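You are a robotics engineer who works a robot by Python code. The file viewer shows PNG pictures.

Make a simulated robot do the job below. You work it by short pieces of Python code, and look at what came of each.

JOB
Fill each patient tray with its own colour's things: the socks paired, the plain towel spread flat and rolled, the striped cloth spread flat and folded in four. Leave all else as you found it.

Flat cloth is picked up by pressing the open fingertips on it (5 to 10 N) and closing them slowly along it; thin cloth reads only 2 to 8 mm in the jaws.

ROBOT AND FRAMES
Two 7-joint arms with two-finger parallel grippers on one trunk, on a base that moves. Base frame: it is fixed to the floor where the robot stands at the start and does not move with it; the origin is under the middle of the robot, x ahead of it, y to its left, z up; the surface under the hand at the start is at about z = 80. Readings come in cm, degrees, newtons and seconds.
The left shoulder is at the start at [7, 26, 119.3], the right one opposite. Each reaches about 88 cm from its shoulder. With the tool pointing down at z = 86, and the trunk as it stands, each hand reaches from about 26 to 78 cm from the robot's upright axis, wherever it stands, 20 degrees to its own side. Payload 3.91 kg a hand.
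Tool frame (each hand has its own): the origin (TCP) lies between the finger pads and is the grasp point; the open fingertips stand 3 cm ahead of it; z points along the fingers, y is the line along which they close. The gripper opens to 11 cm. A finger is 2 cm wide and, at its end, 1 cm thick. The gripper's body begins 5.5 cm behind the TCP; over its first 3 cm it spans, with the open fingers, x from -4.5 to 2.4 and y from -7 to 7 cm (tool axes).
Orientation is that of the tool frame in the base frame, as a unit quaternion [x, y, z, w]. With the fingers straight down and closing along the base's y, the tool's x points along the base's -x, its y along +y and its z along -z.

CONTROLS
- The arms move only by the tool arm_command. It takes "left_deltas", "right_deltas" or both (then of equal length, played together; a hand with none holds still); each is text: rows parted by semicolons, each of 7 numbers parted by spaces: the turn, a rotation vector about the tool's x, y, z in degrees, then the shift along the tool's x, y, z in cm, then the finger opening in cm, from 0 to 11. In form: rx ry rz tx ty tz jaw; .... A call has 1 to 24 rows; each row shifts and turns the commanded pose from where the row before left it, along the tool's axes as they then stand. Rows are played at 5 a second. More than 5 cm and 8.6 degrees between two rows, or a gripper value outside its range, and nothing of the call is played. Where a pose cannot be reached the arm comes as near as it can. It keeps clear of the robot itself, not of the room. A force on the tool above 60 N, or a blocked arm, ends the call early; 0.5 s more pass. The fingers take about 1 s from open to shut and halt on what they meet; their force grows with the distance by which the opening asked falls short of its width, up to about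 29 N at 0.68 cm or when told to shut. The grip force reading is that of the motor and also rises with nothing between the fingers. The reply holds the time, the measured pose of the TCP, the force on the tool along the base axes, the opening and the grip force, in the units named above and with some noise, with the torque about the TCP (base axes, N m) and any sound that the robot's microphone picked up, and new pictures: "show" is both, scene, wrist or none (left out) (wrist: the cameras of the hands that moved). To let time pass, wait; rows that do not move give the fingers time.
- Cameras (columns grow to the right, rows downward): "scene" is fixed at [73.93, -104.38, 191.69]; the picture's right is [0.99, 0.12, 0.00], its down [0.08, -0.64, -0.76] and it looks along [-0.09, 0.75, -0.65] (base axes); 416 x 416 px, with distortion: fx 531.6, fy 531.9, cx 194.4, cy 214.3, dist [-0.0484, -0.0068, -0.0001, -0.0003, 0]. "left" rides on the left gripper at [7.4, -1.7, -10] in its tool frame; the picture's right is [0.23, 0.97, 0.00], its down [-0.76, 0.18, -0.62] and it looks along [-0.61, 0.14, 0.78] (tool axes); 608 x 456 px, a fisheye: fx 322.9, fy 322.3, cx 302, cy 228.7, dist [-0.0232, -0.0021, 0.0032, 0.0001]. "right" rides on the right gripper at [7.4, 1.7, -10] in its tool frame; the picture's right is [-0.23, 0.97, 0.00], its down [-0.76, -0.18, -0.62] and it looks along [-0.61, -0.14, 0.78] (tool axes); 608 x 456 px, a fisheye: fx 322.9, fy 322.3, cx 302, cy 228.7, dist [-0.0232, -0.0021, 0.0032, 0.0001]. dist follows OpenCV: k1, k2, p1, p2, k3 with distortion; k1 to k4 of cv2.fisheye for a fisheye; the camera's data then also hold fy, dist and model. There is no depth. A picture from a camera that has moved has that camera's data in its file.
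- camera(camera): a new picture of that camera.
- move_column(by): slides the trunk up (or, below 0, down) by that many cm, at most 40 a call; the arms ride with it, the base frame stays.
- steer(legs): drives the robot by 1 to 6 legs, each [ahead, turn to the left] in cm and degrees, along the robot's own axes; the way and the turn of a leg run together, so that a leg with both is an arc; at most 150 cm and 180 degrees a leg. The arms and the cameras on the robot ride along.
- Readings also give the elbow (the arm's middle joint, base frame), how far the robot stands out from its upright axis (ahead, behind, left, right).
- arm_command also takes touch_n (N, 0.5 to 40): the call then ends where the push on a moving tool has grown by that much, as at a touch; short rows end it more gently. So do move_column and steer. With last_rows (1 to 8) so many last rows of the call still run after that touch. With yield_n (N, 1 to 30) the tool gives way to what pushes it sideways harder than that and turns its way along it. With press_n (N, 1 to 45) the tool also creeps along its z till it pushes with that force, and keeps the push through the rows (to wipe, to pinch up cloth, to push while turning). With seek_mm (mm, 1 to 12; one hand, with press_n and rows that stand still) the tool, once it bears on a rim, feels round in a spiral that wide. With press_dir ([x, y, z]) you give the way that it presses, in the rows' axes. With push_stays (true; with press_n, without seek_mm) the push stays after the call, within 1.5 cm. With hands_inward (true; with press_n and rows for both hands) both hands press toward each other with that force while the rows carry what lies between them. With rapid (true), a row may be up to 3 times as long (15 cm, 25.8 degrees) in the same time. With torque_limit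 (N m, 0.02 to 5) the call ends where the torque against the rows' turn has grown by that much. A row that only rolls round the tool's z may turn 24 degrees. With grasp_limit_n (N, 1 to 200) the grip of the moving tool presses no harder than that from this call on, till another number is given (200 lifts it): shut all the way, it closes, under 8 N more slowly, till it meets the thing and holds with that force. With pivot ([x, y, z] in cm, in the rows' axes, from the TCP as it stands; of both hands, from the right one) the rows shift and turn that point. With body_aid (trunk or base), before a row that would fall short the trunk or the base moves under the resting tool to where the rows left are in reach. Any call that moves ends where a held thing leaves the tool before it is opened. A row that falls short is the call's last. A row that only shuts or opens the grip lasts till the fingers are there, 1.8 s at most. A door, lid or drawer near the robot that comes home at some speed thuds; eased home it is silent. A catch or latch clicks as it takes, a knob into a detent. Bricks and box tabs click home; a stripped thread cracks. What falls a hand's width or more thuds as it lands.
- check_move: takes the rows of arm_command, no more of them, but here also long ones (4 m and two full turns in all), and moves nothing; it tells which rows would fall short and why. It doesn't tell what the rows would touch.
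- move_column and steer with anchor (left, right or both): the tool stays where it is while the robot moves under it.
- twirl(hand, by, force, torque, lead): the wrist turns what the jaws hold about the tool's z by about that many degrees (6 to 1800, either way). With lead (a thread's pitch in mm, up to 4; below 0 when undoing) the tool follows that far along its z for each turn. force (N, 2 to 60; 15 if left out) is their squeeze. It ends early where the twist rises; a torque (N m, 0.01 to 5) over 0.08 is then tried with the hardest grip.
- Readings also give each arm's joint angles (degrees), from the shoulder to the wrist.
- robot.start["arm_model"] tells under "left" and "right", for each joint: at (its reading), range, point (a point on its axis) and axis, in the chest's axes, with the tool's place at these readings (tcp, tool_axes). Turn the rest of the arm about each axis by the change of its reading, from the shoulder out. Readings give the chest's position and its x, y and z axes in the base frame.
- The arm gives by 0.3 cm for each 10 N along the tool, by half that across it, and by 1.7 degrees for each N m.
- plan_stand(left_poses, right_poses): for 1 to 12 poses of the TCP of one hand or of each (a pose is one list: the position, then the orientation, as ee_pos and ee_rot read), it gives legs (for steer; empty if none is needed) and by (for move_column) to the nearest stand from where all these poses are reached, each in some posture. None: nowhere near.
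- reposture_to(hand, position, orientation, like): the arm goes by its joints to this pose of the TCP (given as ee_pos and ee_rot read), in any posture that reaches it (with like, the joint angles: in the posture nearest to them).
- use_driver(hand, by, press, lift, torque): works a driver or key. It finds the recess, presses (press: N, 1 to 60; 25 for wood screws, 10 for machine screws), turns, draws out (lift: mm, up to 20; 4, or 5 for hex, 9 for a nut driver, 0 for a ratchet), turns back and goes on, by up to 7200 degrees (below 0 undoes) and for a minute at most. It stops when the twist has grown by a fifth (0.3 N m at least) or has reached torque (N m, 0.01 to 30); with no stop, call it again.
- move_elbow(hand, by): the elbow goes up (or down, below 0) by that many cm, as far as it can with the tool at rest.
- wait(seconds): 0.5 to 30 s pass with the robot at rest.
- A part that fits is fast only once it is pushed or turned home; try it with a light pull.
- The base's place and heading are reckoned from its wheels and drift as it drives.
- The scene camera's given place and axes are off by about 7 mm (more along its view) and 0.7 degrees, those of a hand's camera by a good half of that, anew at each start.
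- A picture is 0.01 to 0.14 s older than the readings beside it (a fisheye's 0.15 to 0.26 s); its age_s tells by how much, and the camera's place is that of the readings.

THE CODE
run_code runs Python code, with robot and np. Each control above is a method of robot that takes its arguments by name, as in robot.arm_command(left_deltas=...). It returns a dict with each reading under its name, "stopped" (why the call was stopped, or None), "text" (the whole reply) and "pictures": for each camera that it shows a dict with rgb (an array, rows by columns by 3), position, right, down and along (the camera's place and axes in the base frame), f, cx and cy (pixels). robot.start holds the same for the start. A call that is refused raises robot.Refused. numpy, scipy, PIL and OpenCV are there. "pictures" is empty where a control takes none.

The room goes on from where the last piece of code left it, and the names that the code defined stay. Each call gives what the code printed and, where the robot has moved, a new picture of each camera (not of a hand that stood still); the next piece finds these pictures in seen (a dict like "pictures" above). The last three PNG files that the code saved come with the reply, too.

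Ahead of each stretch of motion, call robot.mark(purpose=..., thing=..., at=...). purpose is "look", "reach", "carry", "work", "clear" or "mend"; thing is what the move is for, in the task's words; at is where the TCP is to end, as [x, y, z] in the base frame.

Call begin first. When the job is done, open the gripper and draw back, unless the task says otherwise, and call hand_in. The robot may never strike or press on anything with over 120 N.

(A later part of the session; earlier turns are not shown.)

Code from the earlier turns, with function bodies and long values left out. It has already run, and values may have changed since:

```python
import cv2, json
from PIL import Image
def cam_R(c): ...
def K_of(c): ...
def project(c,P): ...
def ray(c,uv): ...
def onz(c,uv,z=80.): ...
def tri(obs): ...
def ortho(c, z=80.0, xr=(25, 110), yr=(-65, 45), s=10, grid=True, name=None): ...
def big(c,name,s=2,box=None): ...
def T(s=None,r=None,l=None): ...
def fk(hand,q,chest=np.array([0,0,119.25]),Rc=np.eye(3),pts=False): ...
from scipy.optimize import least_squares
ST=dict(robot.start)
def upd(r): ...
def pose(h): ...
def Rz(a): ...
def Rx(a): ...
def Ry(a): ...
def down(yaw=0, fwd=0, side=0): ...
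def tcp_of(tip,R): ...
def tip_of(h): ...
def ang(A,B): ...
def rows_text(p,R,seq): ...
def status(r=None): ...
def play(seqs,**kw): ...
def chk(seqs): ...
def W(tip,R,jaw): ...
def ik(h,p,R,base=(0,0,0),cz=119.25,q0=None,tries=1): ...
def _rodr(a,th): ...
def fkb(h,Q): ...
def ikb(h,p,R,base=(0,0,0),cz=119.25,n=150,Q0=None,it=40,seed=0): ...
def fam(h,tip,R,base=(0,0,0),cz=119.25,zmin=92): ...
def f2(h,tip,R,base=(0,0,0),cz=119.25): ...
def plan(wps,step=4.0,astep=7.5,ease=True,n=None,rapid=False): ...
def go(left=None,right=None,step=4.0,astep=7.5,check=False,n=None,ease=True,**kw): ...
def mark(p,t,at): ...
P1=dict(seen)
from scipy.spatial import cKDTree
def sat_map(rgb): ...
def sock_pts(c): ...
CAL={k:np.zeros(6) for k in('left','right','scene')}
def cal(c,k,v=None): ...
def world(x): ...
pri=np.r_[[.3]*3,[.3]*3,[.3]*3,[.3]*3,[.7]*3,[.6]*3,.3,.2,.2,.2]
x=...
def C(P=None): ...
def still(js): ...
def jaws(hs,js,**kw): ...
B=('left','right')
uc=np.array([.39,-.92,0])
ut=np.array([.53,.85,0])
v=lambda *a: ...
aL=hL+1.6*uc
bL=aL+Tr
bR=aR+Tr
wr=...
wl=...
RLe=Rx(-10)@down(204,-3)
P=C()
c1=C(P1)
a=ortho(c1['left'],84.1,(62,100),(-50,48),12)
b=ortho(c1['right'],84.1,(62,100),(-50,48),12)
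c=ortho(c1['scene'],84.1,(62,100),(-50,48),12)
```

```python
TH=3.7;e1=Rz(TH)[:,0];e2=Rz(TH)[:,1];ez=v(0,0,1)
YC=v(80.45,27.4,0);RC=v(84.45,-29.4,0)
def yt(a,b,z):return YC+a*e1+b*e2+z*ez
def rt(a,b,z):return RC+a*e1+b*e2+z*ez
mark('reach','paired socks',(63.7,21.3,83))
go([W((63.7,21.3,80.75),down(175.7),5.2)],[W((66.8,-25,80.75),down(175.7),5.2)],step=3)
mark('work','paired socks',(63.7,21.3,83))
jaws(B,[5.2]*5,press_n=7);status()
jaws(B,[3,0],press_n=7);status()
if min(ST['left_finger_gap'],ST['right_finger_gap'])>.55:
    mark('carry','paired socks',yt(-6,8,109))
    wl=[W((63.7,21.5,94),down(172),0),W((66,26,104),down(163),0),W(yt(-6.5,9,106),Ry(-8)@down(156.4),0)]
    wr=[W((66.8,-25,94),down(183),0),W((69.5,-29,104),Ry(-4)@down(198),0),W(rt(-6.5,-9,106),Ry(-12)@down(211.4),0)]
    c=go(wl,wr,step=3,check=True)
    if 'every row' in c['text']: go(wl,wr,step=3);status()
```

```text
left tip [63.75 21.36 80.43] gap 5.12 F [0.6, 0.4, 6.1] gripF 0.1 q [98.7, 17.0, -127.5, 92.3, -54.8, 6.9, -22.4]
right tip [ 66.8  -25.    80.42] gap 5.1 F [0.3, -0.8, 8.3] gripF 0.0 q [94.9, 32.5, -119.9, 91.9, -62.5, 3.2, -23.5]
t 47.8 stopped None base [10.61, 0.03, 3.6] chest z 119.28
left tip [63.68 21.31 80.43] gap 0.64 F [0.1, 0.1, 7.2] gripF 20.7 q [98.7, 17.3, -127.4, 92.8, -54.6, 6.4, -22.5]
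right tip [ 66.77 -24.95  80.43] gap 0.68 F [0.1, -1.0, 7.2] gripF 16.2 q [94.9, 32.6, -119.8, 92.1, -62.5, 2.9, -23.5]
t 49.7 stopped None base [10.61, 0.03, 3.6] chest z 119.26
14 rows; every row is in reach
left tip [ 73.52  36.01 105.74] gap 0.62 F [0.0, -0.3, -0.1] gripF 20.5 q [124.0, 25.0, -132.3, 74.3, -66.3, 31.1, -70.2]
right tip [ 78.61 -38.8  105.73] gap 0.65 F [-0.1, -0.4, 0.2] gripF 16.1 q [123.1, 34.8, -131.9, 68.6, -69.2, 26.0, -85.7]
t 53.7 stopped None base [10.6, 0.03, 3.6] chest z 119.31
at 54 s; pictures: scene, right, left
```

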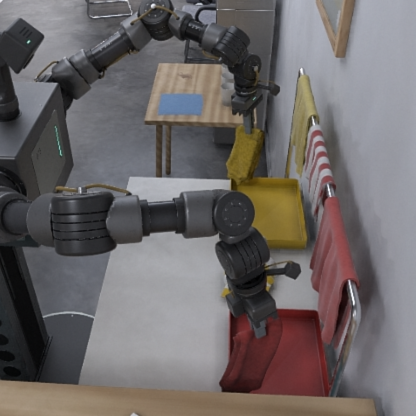

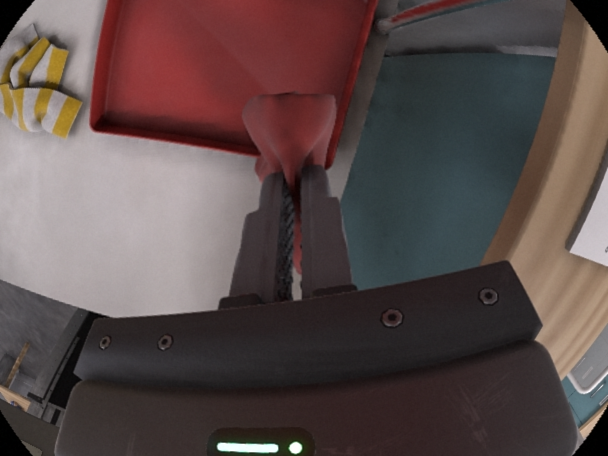

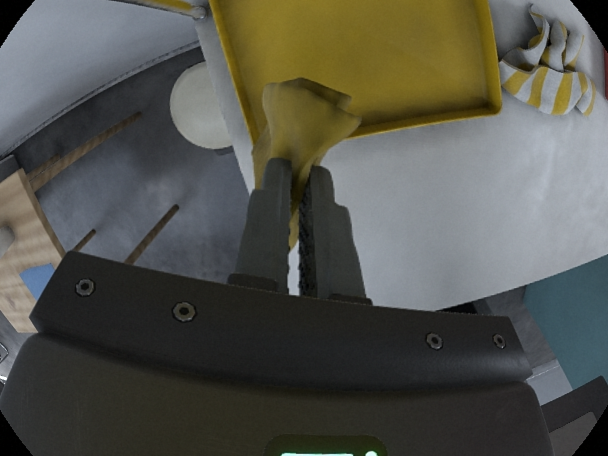

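```python
P=C()
big(P['scene'],'a.png',8,(200,100,300,210));big(P['scene'],'b.png',8,(200,290,310,400))
for z in (86,88,90):
    print(z,'yel',np.round(onz(P['scene'],[(226,166),(231,180),(251,177)],z)[:,:2],1).tolist(),'red',np.round(onz(P['scene'],[(220,383),(240,391),(260,386)],z)[:,:2],1).tolist())
    print('   ',np.round(onz(P['left'],[(291,250),(253,150)],z)[:,:2],1).tolist(),np.round(onz(P['right'],[(298,272),(257,165)],z)[:,:2],1).tolist())
```

```text
86 yel [[66.2, 45.0], [68.5, 37.2], [75.0, 39.7]] red [[71.5, -38.7], [76.1, -40.2], [80.5, -38.4]]
    [[56.2, 40.5], [69.7, 42.1]] [[60.8, -45.6], [73.1, -37.1]]
88 yel [[66.4, 42.2], [68.6, 34.5], [75.0, 37.0]] red [[71.6, -40.0], [76.1, -41.4], [80.4, -39.6]]
    [[57.5, 40.2], [70.2, 41.7]] [[62.1, -45.1], [73.7, -37.0]]
90 yel [[66.5, 39.3], [68.7, 31.8], [75.0, 34.2]] red [[71.6, -41.2], [76.0, -42.6], [80.2, -40.9]]
    [[58.9, 39.8], [70.8, 41.2]] [[63.4, -44.6], [74.4, -37.0]]
at 54 s; pictures: a.png, b.png
```

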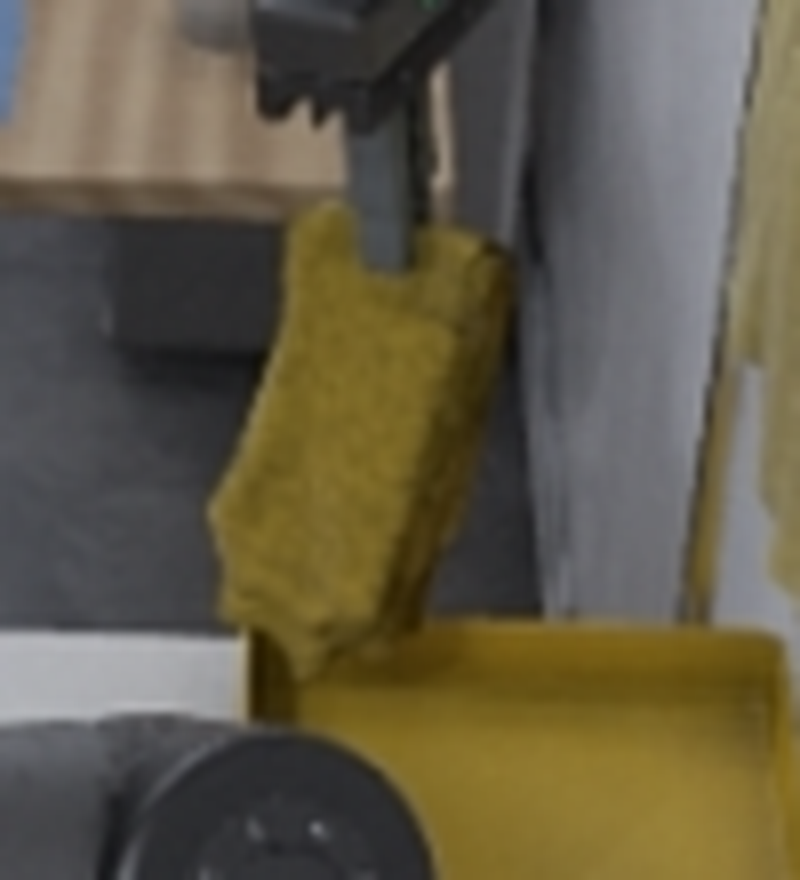

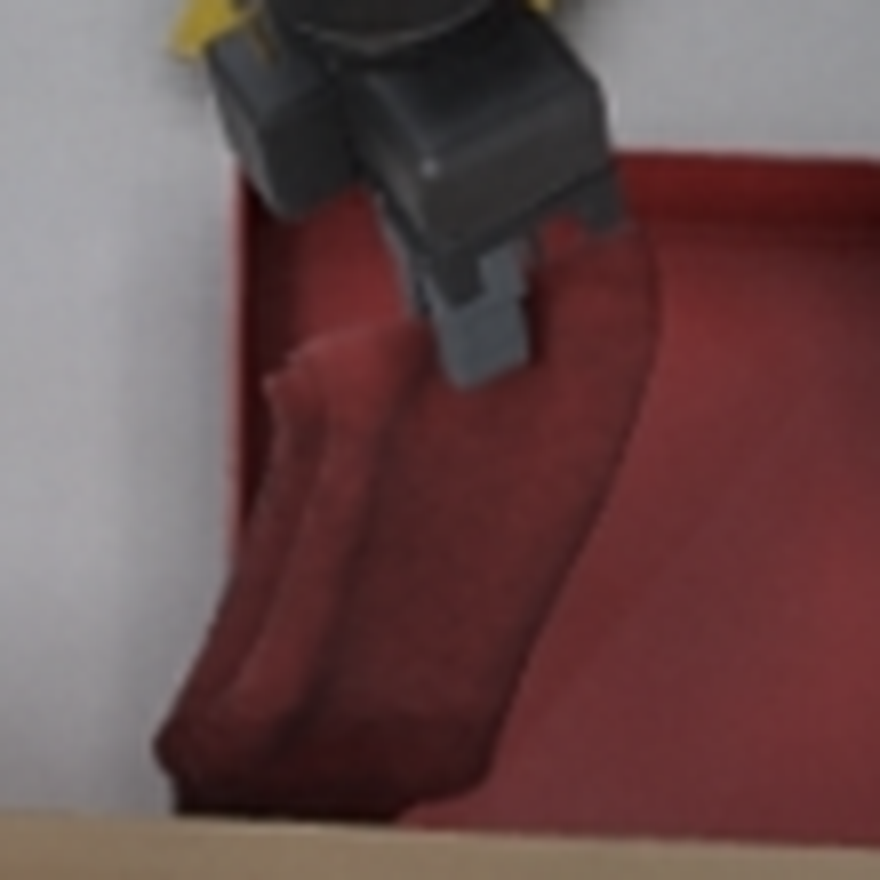

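```python
wl=[W(yt(-4,10,102),Ry(-20)@down(178),0),W(yt(-4.5,7,97.5),Ry(-18)@down(175),0),W(yt(-5,0,90),Rx(9)@Ry(-12)@down(168),0),W(yt(-5.3,-6,85),Rx(19)@Ry(-6)@down(162),0),W(yt(-5.3,-8.7,82.4),Rx(25)@Ry(-3)@down(159),0)]
wr=[W(rt(-4.3,-9.5,102),Ry(-22)@down(190),0),W(rt(-4.5,-7,97.5),Ry(-20)@down(193),0),W(rt(-5,0,90),Rx(-9)@Ry(-13)@down(199),0),W(rt(-5.3,6,85),Rx(-19)@Ry(-7)@down(205),0),W(rt(-5.3,8.7,82.4),Rx(-25)@Ry(-3)@down(208),0)]
c=go(wl,wr,step=2.2,astep=6,check=True)
for h,w in(('left',wl),('right',wr)):print([np.round(p+R@v(7.4,0,-10),1).tolist() for p,R,_ in w])
if 'every row' in c['text']:
    mark('carry','paired socks',wl[-1][0]);go(wl,wr,step=2.2,astep=6);status()
```

```text
19 rows; every row is in reach
[[78.3, 36.9, 116.7], [78.5, 33.5, 112.1], [79.8, 23.3, 103.8], [81.2, 14.5, 97.2], [81.9, 10.3, 93.4]]
[[82.7, -37.9, 116.8], [82.7, -35.0, 112.2], [83.4, -25.1, 103.7], [83.8, -16.3, 97.0], [84.4, -12.3, 93.0]]
left tip [75.68 18.36 82.36] gap 0.61 F [0.3, 0.1, 1.4] gripF 19.7 q [84.9, -20.6, -145.0, 21.3, -78.6, 26.2, -69.0]
right tip [ 78.54 -21.05  82.37] gap 0.62 F [-0.2, -0.5, 0.2] gripF 16.4 q [90.6, -4.7, -139.3, 39.6, -74.8, 19.1, -69.1]
t 60.6 stopped None base [10.6, 0.03, 3.6] chest z 119.29
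at 61 s; pictures: scene, right, left
```

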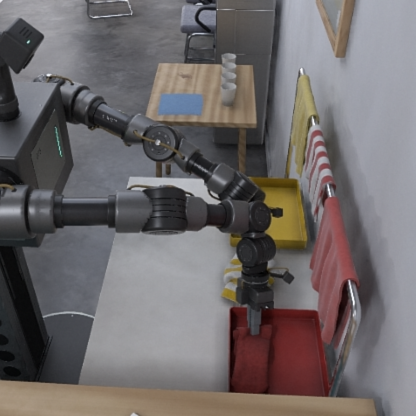

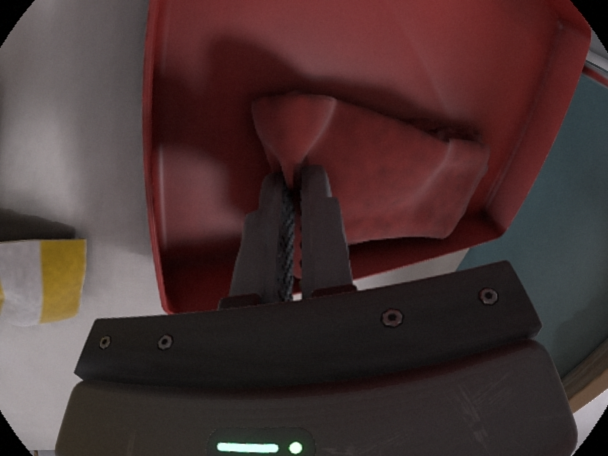

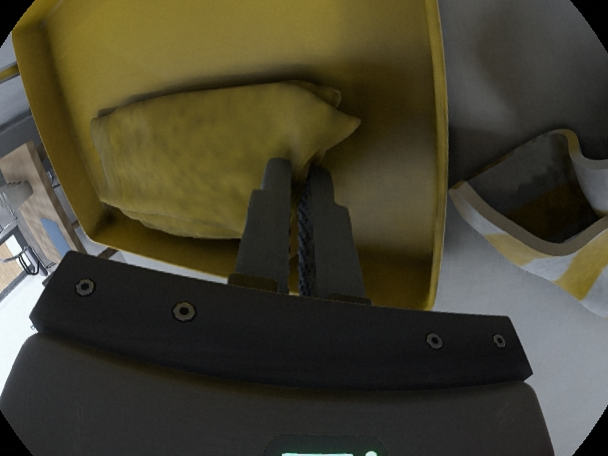

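```python
def tb(a,b,z=0):return a*e1+b*e2+z*ez
def ab(p):p=np.asarray(p,float);return np.round(np.stack([p@e1,p@e2,p[...,2]],-1),2)
def Rrail(h,phi,th):
    s=-1 if h=='left' else 1
    d=np.cos(np.radians(th))*(np.cos(np.radians(phi))*e1+s*np.sin(np.radians(phi))*e2)-np.sin(np.radians(th))*ez
    y=e1-d*(d@e1);y/=np.linalg.norm(y);x=np.cross(y,d)
    if x[2]<0:y=-y;x=-x
    return np.stack([x,y,d],1)
def RrailH(h,phi,th):
    s=-1 if h=='left' else 1
    return Rz(TH+s*phi)@Ry(-(90-th))@down(180)
def f3(h,tip,R,base,cz=119.25):
    Q,mg,E=ikb(h,tcp_of(tip,R),R,base,cz,n=200)
    sel=(Q[:,2]<-40)&(Q[:,0]>30)&(E[:,2]>105) if len(Q) else np.zeros(0,bool)
    if not sel.any():return 'none(%d other)'%len(Q)
    i=np.flatnonzero(sel)[np.argmax(mg[sel])];return f'm{mg[i]:.0f} q{np.round(Q[i]).astype(int).tolist()} elbow{np.round(E[i]).astype(int).tolist()}'
for nm,bl,br,hds in(('yellow',33,14,(3.6,12,20)),('red',-23.5,-42.5,(-8,-16,-24)),('striped',5,-15,(3.6,-5))):
    for hd in hds:
        print(nm,hd,'L',f3('left',tb(90,bl,103),RrailH('left',35,25),(10.6,0,hd)),' R',f3('right',tb(90,br,103),RrailH('right',35,25),(10.6,0,hd)))
```

```text
yellow 3.6 L m60 q[84, 50, -87, 70, -24, 12, -99] elbow[41, 55, 117]  R m20 q[84, -3, -85, 54, -24, -23, -88] elbow[56, -18, 116]
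yellow 12 L m55 q[87, 34, -92, 57, -22, 18, -99] elbow[41, 52, 117]  R m34 q[84, 11, -85, 69, -26, -31, -83] elbow[60, -20, 115]
yellow 20 L m39 q[91, 17, -107, 41, -10, 29, -88] elbow[40, 47, 119]  R m47 q[85, 24, -87, 81, -28, -37, -77] elbow[64, -21, 116]
red -8 L m26 q[84, 3, -85, 59, -26, -32, -83] elbow[58, 19, 116]  R m34 q[91, 26, -112, 36, -5, 39, -87] elbow[47, -46, 119]
red -16 L m40 q[83, 17, -83, 72, -29, -40, -79] elbow[62, 20, 115]  R none(0 other)
red -24 L m52 q[85, 29, -87, 84, -31, -44, -71] elbow[65, 21, 116]  R none(0 other)
striped 3.6 L m48 q[86, 25, -89, 78, -23, -17, -86] elbow[50, 42, 117]  R m58 q[85, 35, -88, 80, -23, -11, -90] elbow[53, -42, 116]
striped -5 L m55 q[80, 39, -81, 89, -27, -24, -87] elbow[52, 44, 115]  R m43 q[86, 20, -91, 67, -22, -4, -91] elbow[51, -40, 117]
at 61 s; pictures: none, as the robot has not moved
```

```python
mark('clear','paired socks',yt(-7,-11,92))
(pl,Rl),(pr,Rr_)=pose('left'),pose('right')
jaws(B,[2.6])
RgL=RrailH('left',35,25);RgR=RrailH('right',35,25)
wl=[(pl-5*Rl[:,2]-1.0*e2,Rl,3),W(tb(74,20,97),Rx(5)@Ry(-25)@down(156),4),W(tb(90,33,103)-13*RgL[:,2],RgL,4)]
wr=[(pr-5*Rr_[:,2]+1.0*e2,Rr_,3),W(tb(74,-15,97),Rx(-5)@Ry(-25)@down(212),4),W(tb(90,14,103)-13*RgR[:,2],RgR,4)]
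c=go(wl,wr,check=True)
if 'every row' in c['text']:
    mark('reach','yellow towel',tb(88,34,104));go(wl,wr);status()
```

```text
14 rows; left hand would fall short: row 1, 2 (row 1: joint 3 at its end (1 is at the shoulder); short by 2.4 cm and 0.0 degrees; another posture of the arm reaches the last pose; with body_aid the robot looks for a place from which the rows are in reach)
right hand would fall short: row 2 (row 2: the arm would meet the other arm; short by 2.4 cm and 0.0 degrees; the last pose is in reach with the trunk moved by -5.0 cm; with body_aid the robot looks for a place from which the rows are in reach)
at 62 s; pictures: scene, right, left
```

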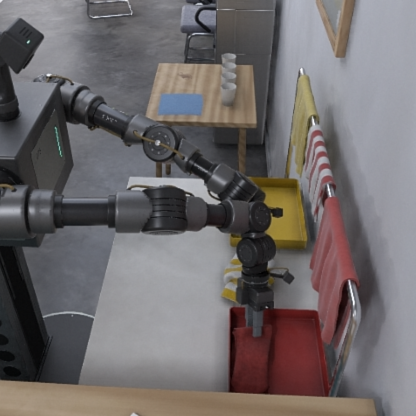

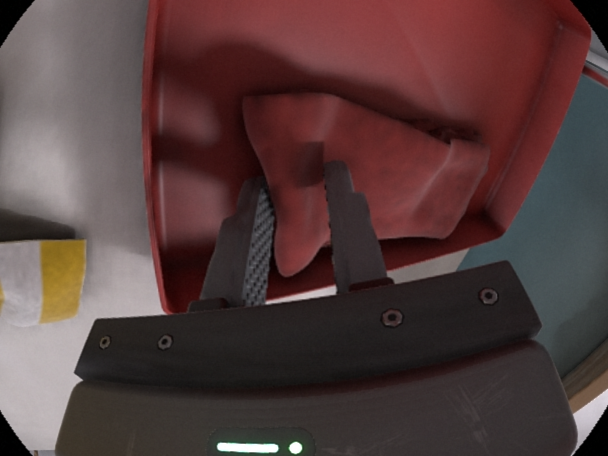

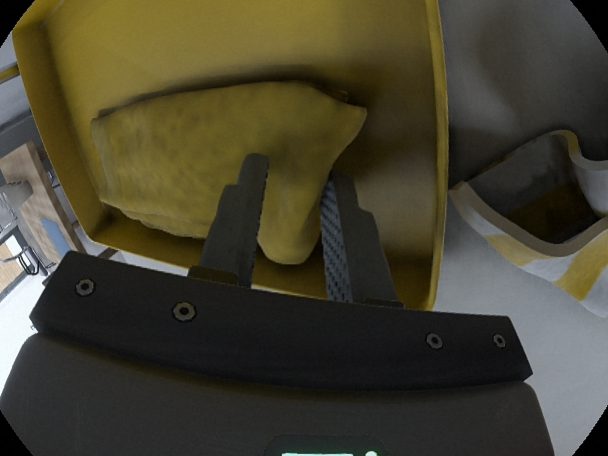

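```python
tl,tr_=tip_of('left'),tip_of('right')
wl=[W(tl+3.5*ez-1.6*e2,Rx(15)@Ry(-6)@down(159),3),W(tl+8*ez-1*e2-1*e1,Rx(4)@Ry(-14)@down(158),3.4),W(tb(75,25,99),Rx(-3)@Ry(-32)@down(155),4),W(tb(90,33,103)-13*RgL[:,2],RgL,4)]
wr=[W(tr_+3.5*ez+1.6*e2,Rx(-15)@Ry(-6)@down(208),3),W(tr_+8*ez+2*e2-1*e1,Rx(-4)@Ry(-14)@down(209),3.4),W(tb(75,-11,99),Rx(3)@Ry(-32)@down(212),4),W(tb(90,14,103)-13*RgR[:,2],RgR,4)]
c=go(wl,wr,check=True)
if 'every row' in c['text']:
    mark('reach','yellow towel',tb(88,34,104));go(wl,wr);status()
```

```text
14 rows; every row is in reach
left tip [ 77.91  44.71 108.52] gap 4.0 F [0.9, -1.4, 0.1] gripF 0.1 q [102.7, 67.5, -105.4, 89.9, -21.0, 13.9, -91.0]
right tip [ 79.75  12.49 108.41] gap 4.03 F [0.0, -0.2, 0.3] gripF 0.2 q [104.5, 11.0, -106.7, 93.1, -28.1, -32.7, -52.5]
t 65.0 stopped None base [10.6, 0.04, 3.6] chest z 119.29
at 65 s; pictures: scene, right, left
```

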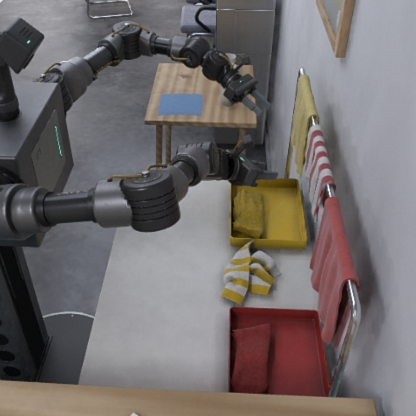

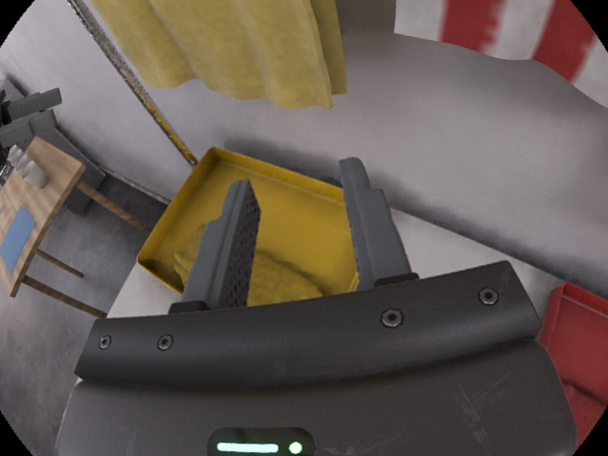

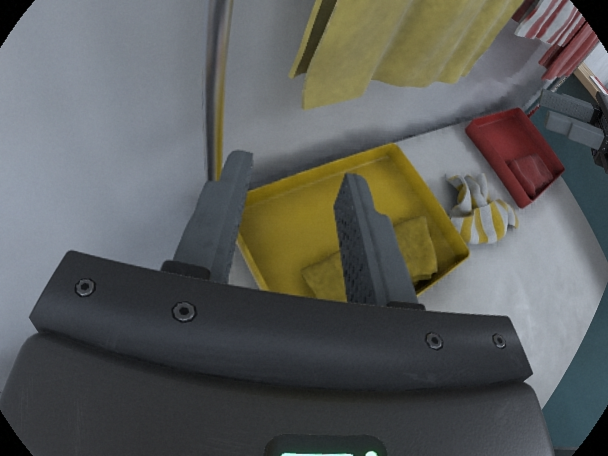

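```python
P4=dict(seen);P=C()
def zoom(c,box,s,name,pts=None,gain=1.):
    im=Image.fromarray(np.clip(c['rgb']*gain,0,255).astype(np.uint8)).crop(box);im=np.array(im.resize((im.width*s,im.height*s),Image.BICUBIC))
    st=10 if s>=6 else 20
    for u in range(-(-box[0]//st)*st,box[2],st):
        X=int((u-box[0]+.5)*s);cv2.line(im,(X,0),(X,8),(0,255,255),1);cv2.putText(im,str(u),(X-12,20),0,.38,(0,255,255),1,cv2.LINE_AA)
    for w in range(-(-box[1]//st)*st,box[3],st):
        Y=int((w-box[1]+.5)*s);cv2.line(im,(0,Y),(8,Y),(0,255,255),1);cv2.putText(im,str(w),(10,Y+4),0,.38,(0,255,255),1,cv2.LINE_AA)
    if pts is not None:
        for u in project(c,pts):cv2.circle(im,(int((u[0]-box[0]+.5)*s),int((u[1]-box[1]+.5)*s)),2,(255,0,255),-1)
    if name:Image.fromarray(im).save(name)
    return im
def fingerpts(h,P=None):
    p,R=pose(h);g=ST[h+'_finger_gap']/2
    return np.array([p+R@v(a,s*(g+t),z) for a in(-1,1) for s in(-1,1) for t,z in((0,3),(1,3),(0,0))])
zoom(P['left'],(190,0,540,220),4,'a.png',fingerpts('left'),1.3);zoom(P['right'],(90,0,410,220),4,'b.png',fingerpts('right'),1.2);zoom(P['scene'],(270,60,350,230),8,'c.png',gain=1.2);
```

```text
at 65 s; pictures: a.png, b.png, c.png
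```

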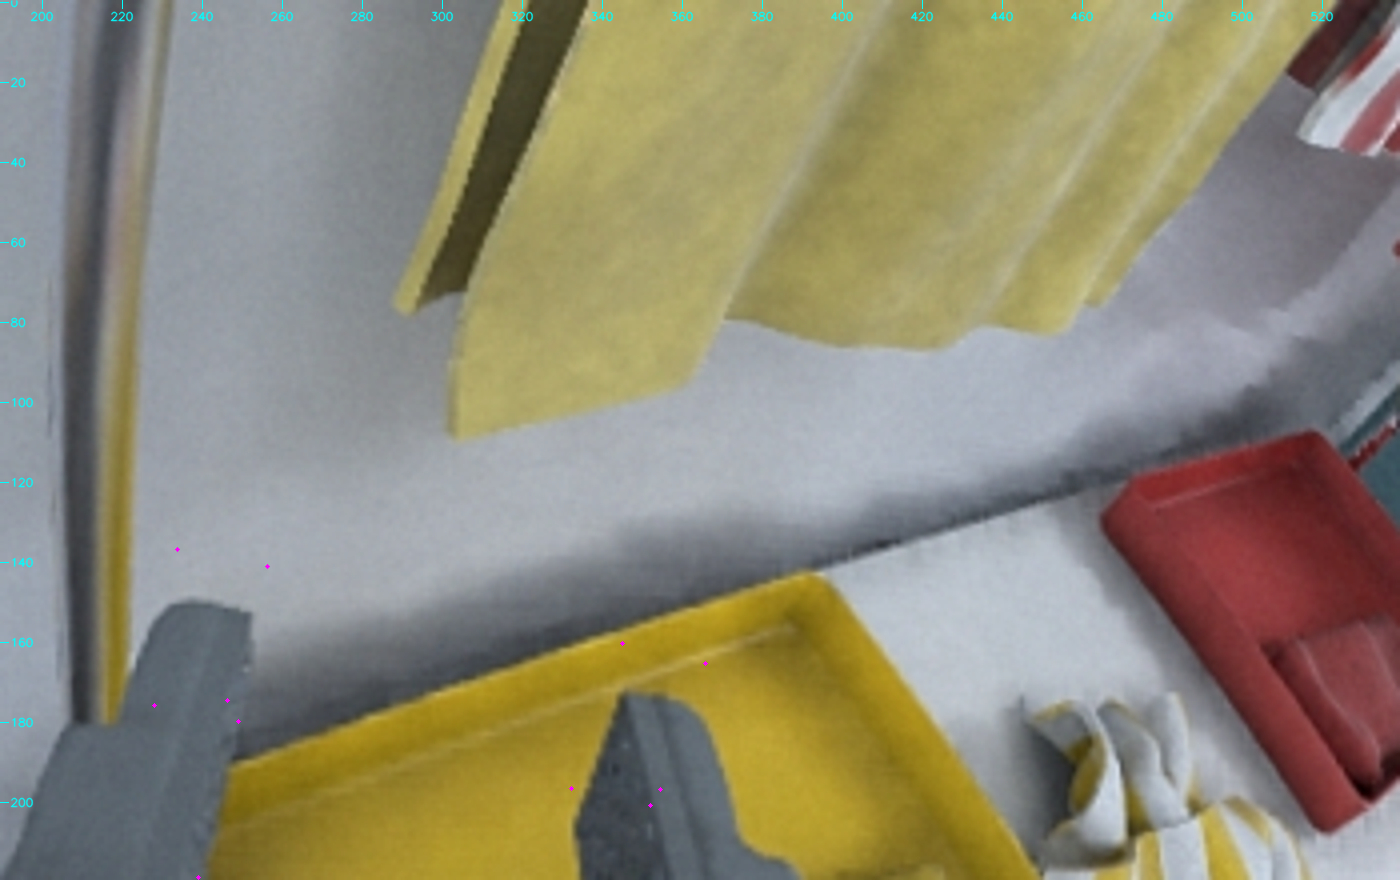

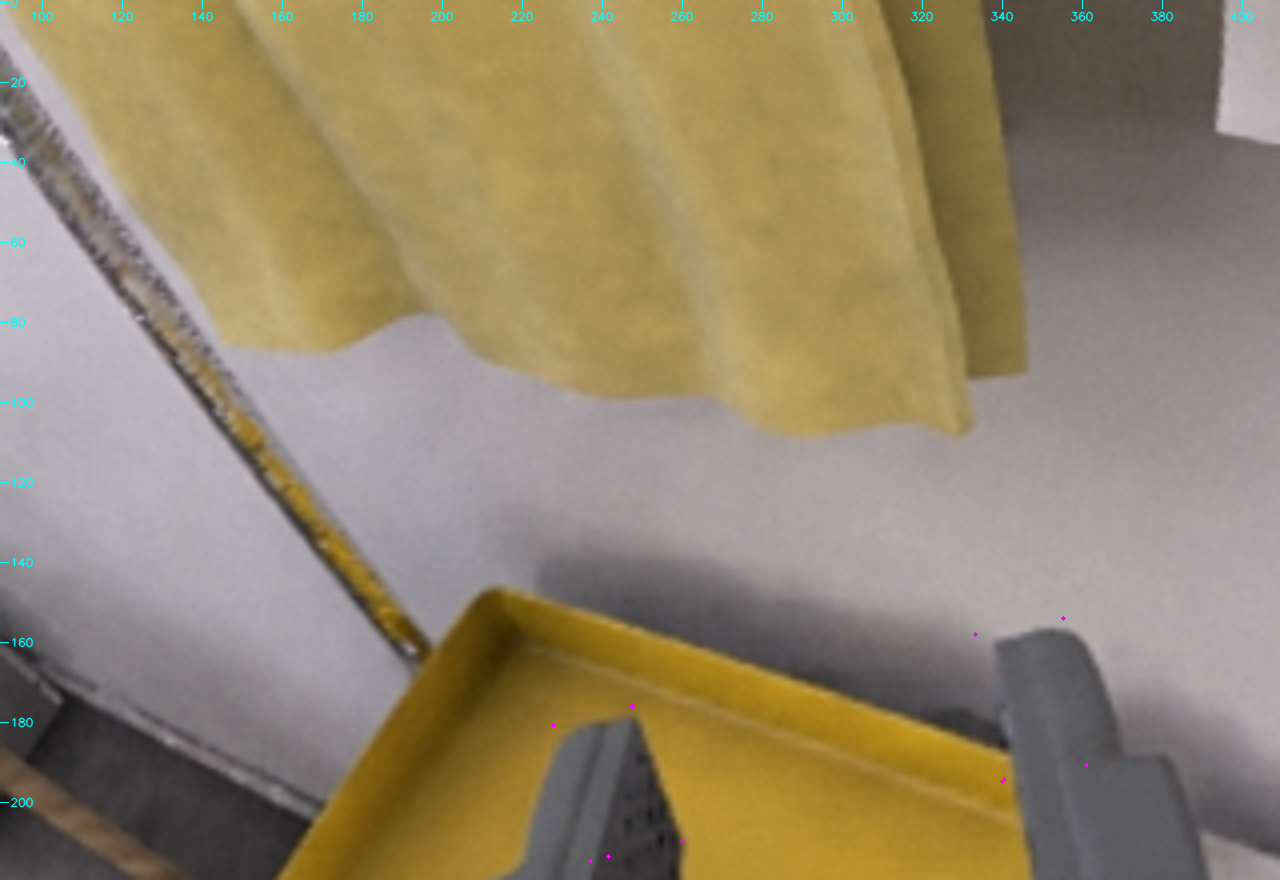

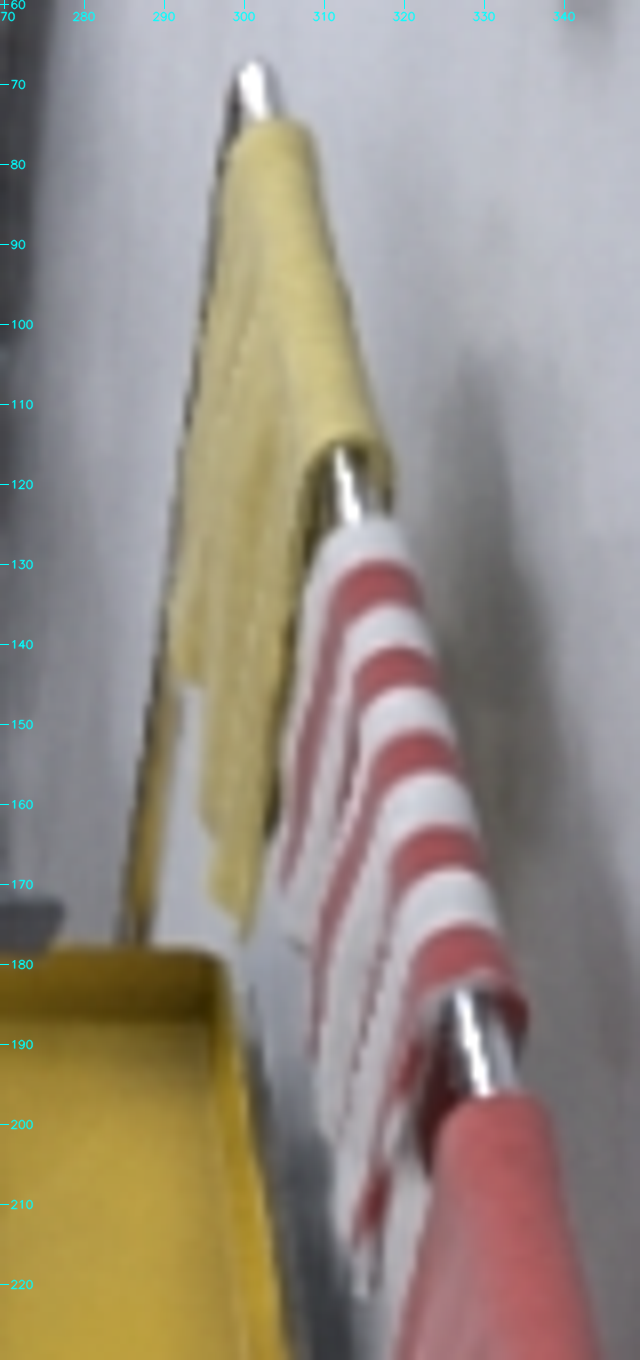

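```python
FP=[('left',(1,-1),(252,152.5)),('left',(1,1),(345,173)),('left',(-1,1),(333.5,206)),('right',(1,-1),(248,178.5)),('right',(-1,-1),(260,209)),('right',(1,1),(338.5,159.5))]
PS={h:(pose(h),ST[h+'_finger_gap']) for h in B}
def fres(x):
    o=[]
    for h,(a,s),uv in FP:
        j=B.index(h);(p,R),g=PS[h]
        o.append(project(cal(P4[h],h,x[6*j:6*j+6]),p+R@v(a*(1+x[22]),s*(g/2+x[23]),3+x[24]))[0]-uv)
    return np.concatenate(o)
x=np.r_[x[:22],0,0,0];pri2=np.r_[pri,.15,.08,.08]
for it in range(4):
    Wd=world(x);M=[]
    for a in range(len(Wd)):
        tr=cKDTree(Wd[a]);nb=tr.query(Wd[a],k=25)[1];Z=Wd[a][nb]-Wd[a][nb].mean(1,keepdims=True)
        nrm=np.linalg.eigh(np.einsum('nki,nkj->nij',Z,Z))[1][:,:,0]
        for b in range(len(Wd)):
            if a==b:continue
            ib=np.arange(0,len(Wd[b]),20);d,ia=tr.query(Wd[b][ib]);ok=d<.5
            M.append((a,b,ia[ok],ib[ok],nrm[ia[ok]]))
    def f(x):
        Wd=world(x);r_=np.concatenate([((Wd[a][ia]-Wd[b][ib])*n).sum(1) for a,b,ia,ib,n in M])/.15
        return np.r_[np.arcsinh(r_)*.25,x/pri2,fres(x)/.8]
    rr=least_squares(f,x,max_nfev=6);x=rr.x
print(np.round(x,2),np.median(abs(rr.fun[:-40]))*.15*4,np.round(fres(x),1))
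for j,k in enumerate(['left','right','scene']):CAL[k]=x[6*j:6*j+6].copy()
P=C(P4)
def TT(P,**o):
    p,e=tri([(P[k],u) for k,u in o.items()]);return ab(p),e
print('front left',TT(P,left=(303,109),right=(145,86)),TT(P,left=(303,109),right=(145,86),scene=(292,144)))
print('front right',TT(P,left=(465,76),right=(331,108)),TT(P,left=(465,76),right=(331,108),scene=(299.5,177)))
print('tray BL',TT(P,right=(213,146),scene=(231*0+297.5,178.5)), 'tray BR',TT(P,left=(394,142),scene=(306.5,241)))
for a_ in (89,90,91,92,93):
    def ona(c,uv,a):
        D=ray(c,uv)[0];o=c['position'];return ab(o+D*(a-o@e1)/(D@e1))
    print(a_,'backL',ona(P['left'],(290,78),a_),'backR',ona(P['right'],(346.5,92.5),a_))
```

```text
[ 0.3  -0.27  0.61  0.53 -0.43 -0.04  0.2  -0.34  0.14  0.47 -0.02 -0.21
 -0.5   0.57  0.09 -0.07 -0.27 -0.23 -0.32 -0.2   0.07  0.01 -0.1   0.04
 -0.1 ] 0.05788222346521273 [ 0.6  0.3  0.5 -1.2  0.4 -1.5 -0.2  0.4 -0.2  1.1 -0.5  0.1]
front left (array([ 88.5 ,  33.41, 103.58]), [0.01, 0.01]) (array([ 89.11,  32.6 , 102.37]), [0.29, 1.57, 1.66])
front right (array([ 89.13,  10.47, 104.06]), [0.08, 0.08]) (array([ 89.21,  10.43, 104.01]), [0.12, 0.08, 0.1])
tray BL (array([94.03, 38.28, 83.06]), [0.04, 0.04]) tray BR (array([93.72,  6.76, 83.42]), [0.08, 0.08])
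89 backL [ 89.    34.92 106.6 ] backR [ 89.     8.91 106.25]
90 backL [ 90.    34.17 105.65] backR [ 90.     9.46 105.26]
91 backL [ 91.    33.43 104.69] backR [ 91.    10.01 104.26]
92 backL [ 92.    32.68 103.74] backR [ 92.    10.56 103.26]
93 backL [ 93.    31.94 102.79] backR [ 93.    11.12 102.26]
at 65 s; pictures: none, as the robot has not moved
```

```python
print('striped corner',TT(P,left=(514,34),right=(394,32.5)))
print('post',ona(P['left'],(215,100),90.3),ona(P['right'],(145,95),90.3))
print('bottom edge L',ab(onz(P['left'],[(303,109),(330,103),(362,96),(372,79)],103.6)).tolist())
print('bottom edge R',ab(onz(P['right'],[(331,108),(318,105),(290,108),(270,99),(240,99)],104.05)).tolist())
def railW(h,edge,n,t,z,g,jaw=None,R=None):
    # outer finger's inner tip edge at depth n, inward t from the flap's side edge (a,b)
    R=RrailH(h,35,25) if R is None else R;s=-1 if h=='left' else 1
    A=tb(edge[0]+n,edge[1]+s*t,z);y=R[:,1]*np.sign(R[:,1]@e1)
    return W(A-y*g/2,R,g if jaw is None else jaw)
EL=(88.5,33.4);ER=(89.15,10.45)
wl=[railW('left',EL,-2.5,-3.7,106.8,5),railW('left',EL,.9,-1.3,105,5)]
wr=[railW('right',ER,-2.5,-3.5,107.2,5),railW('right',ER,.9,-1.3,105.4,5)]
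c=go(wl,wr,step=2.5,check=True)
if 'every row' in c['text']:
    mark('reach','yellow towel',wl[-1][0]);go(wl,wr,step=2.5);status()
```

```text
striped corner (array([ 89.04,   5.61, 111.62]), [0.02, 0.02])
post [ 90.3   39.72 104.88] [90.3  39.45 99.41]
bottom edge L [[88.47, 33.43, 103.6], [88.46, 30.93, 103.6], [88.53, 27.51, 103.6], [90.38, 24.87, 103.6]]
bottom edge R [[89.24, 10.5, 104.05], [89.24, 11.57, 104.05], [88.32, 13.5, 104.05], [88.81, 15.66, 104.05], [88.21, 18.35, 104.05]]
6 rows; every row is in reach
left tip [ 85.68  38.31 104.93] gap 4.91 F [0.5, -1.4, 0.4] gripF 0.0 q [96.9, 53.0, -107.1, 79.1, -13.9, 10.3, -87.6]
right tip [ 87.68  16.97 105.4 ] gap 4.91 F [0.4, -0.2, 0.0] gripF 0.1 q [97.9, 0.8, -108.6, 66.1, -19.9, -19.7, -62.5]
t 66.8 stopped None base [10.6, 0.04, 3.6] chest z 119.2
at 67 s; pictures: scene, right, left
```

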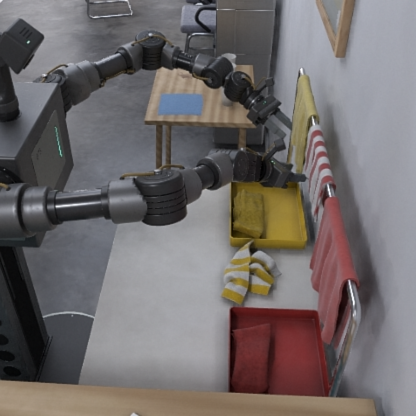

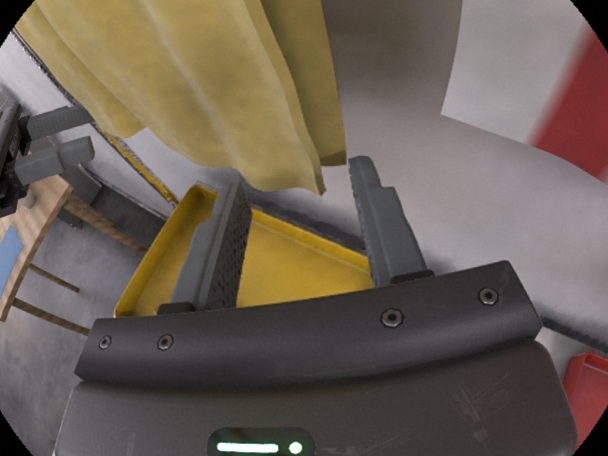

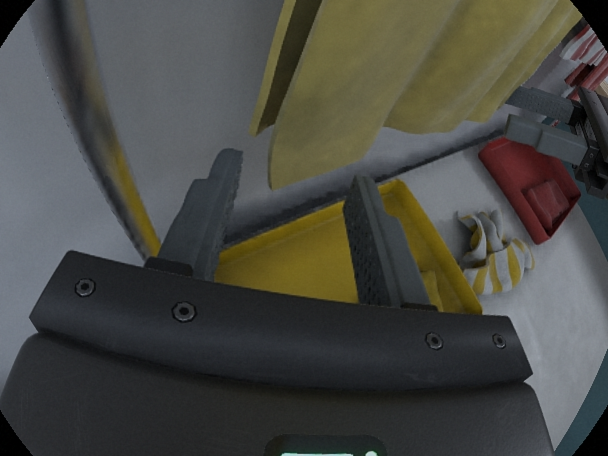

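```python
Q4=C(P4);P5=dict(seen);P=C()
def T2(*o):
    p,e=tri(o);return ab(p),e
print('FL',T2((P['left'],(271,189)),(Q4['left'],(303,109)),(Q4['right'],(145,86))))
print('BL',T2((P['left'],(253,135)),(Q4['left'],(290,78))))
print('FR',T2((P['right'],(324,194)),(Q4['left'],(465,76)),(Q4['right'],(331,108))))
print('BR',T2((P['right'],(346,164)),(Q4['right'],(346.5,92.5))))
zoom(P['left'],(180,60,440,260),4,'a.png',fingerpts('left'),1.3);zoom(P['right'],(180,60,440,260),4,'b.png',fingerpts('right'),1.2);
```

```text
FL (array([ 88.52,  33.41, 103.58]), [0.03, 0.02, 0.01])
BL (array([ 91.42,  33.11, 104.29]), [0.0, 0.0])
FR (array([ 89.18,  10.45, 104.06]), [0.08, 0.11, 0.05])
BR (array([ 91.51,  10.32, 103.74]), [0.02, 0.02])
at 67 s; pictures: a.png, b.png
```

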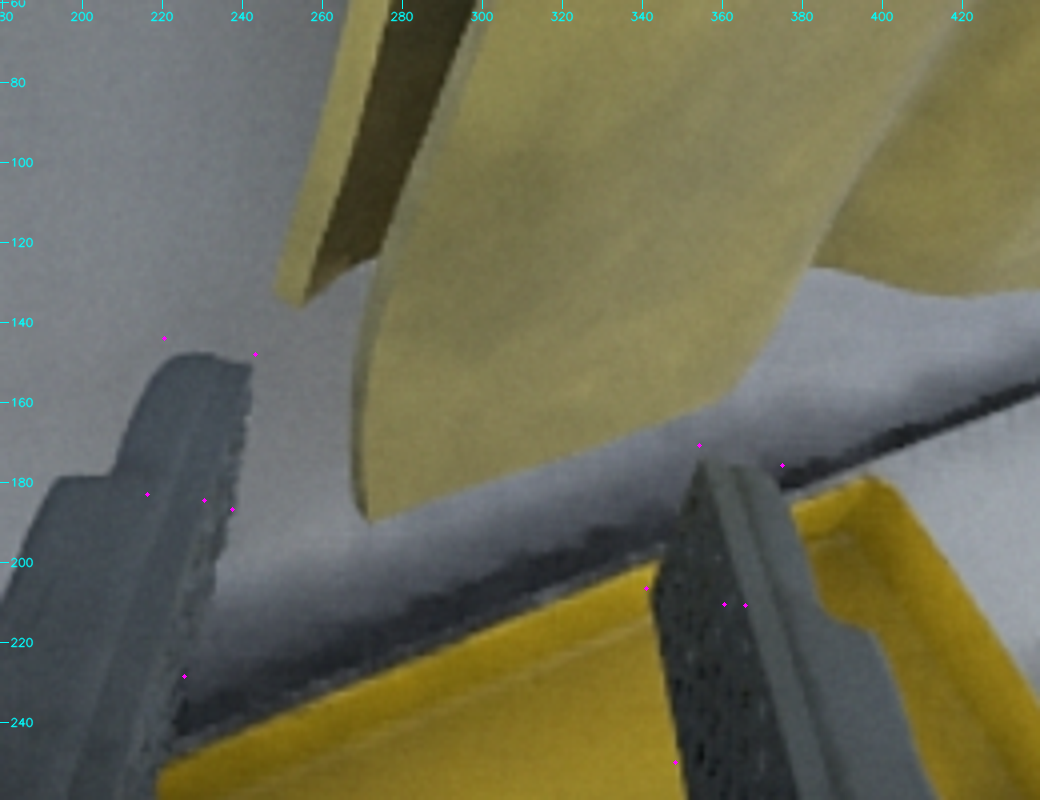

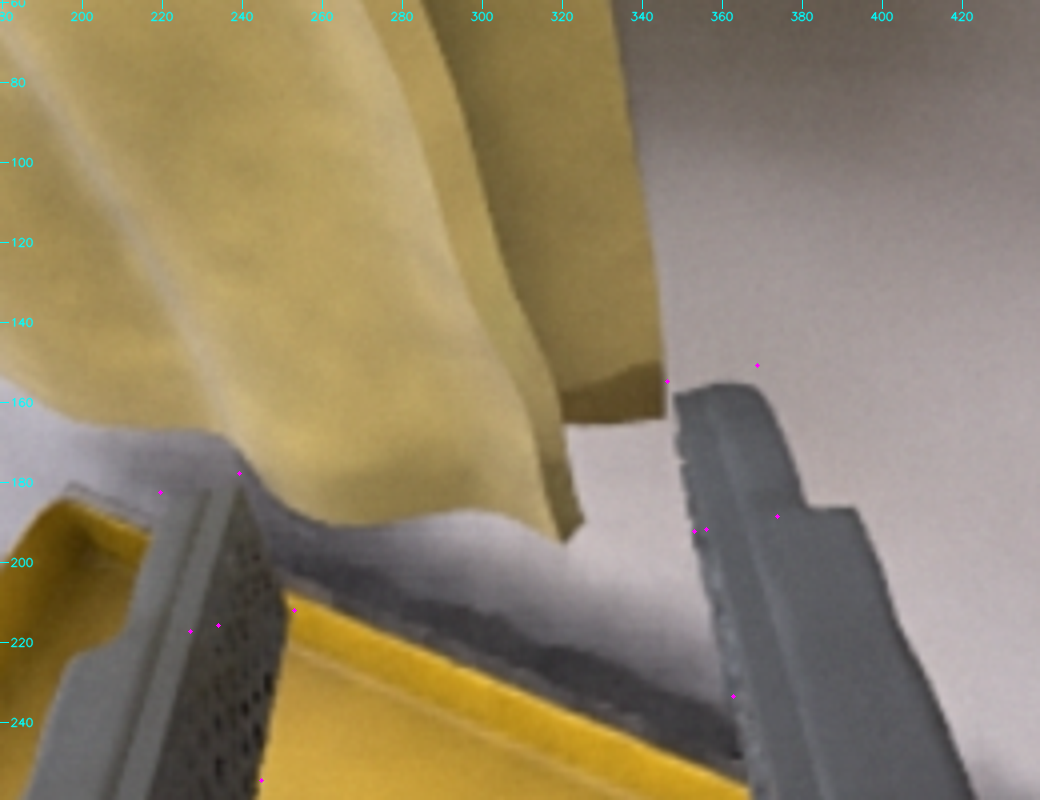

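```python
wl=[railW('left',EL,1.2,.8,104.8,5),railW('left',EL,1.9,1.7,104.5,5)]
wr=[railW('right',ER,1.15,.8,105.2,5),railW('right',ER,1.7,1.7,104.9,5)]
mark('reach','yellow towel',wl[-1][0]);go(wl,wr,step=1.0)
mark('work','yellow towel',wl[-1][0])
go([railW('left',EL,1.0,3.0,104.5,.4,0)],[railW('right',ER,.8,3.0,104.9,.4,0)],n=4,ease=False);jaws(B,[0]);status()
```

```text
left tip [ 87.25  35.89 104.42] gap 0.62 F [1.3, -3.9, 0.4] gripF 7.7 q [95.4, 49.5, -106.2, 76.9, -13.2, 9.3, -87.5]
right tip [ 88.74  19.49 104.93] gap 1.14 F [-0.1, 2.2, 0.4] gripF 28.1 q [96.3, -4.2, -108.3, 57.3, -20.1, -16.0, -63.6]
t 70.9 stopped None base [10.61, 0.04, 3.6] chest z 119.2
at 71 s; pictures: scene, right, left
```

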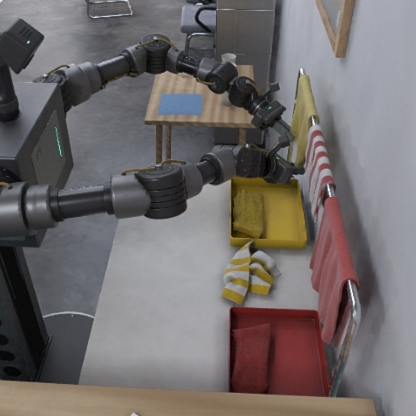

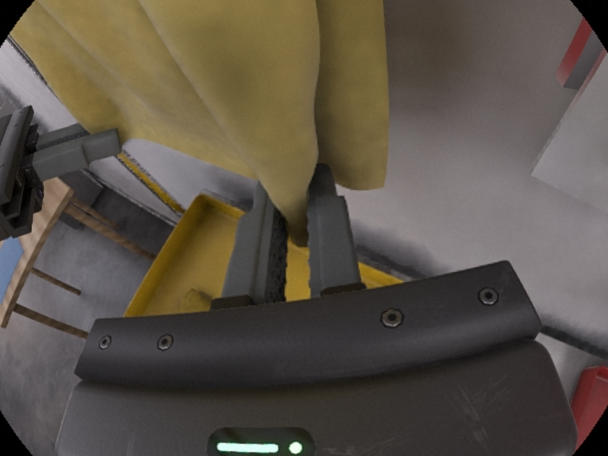

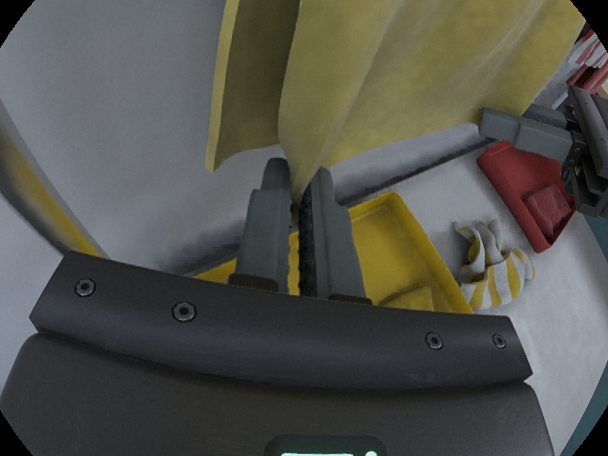

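```python
P=C()
zoom(P['left'],(220,100,400,300),6,'a.png',None,1.6);zoom(P['right'],(200,100,400,300),6,'b.png',None,1.5)
Image.fromarray(np.hstack([zoom(P['left'],(450,60,608,200),5,None,None,1.6),zoom(P['right'],(10,80,168,220),5,None,None,1.5)])).save('c.png')
print(ab(tip_of('left')),ab(tip_of('right')))
```

```text
[ 89.38  30.18 104.42] [ 89.81  13.72 104.93]
at 71 s; pictures: a.png, b.png, c.png
```

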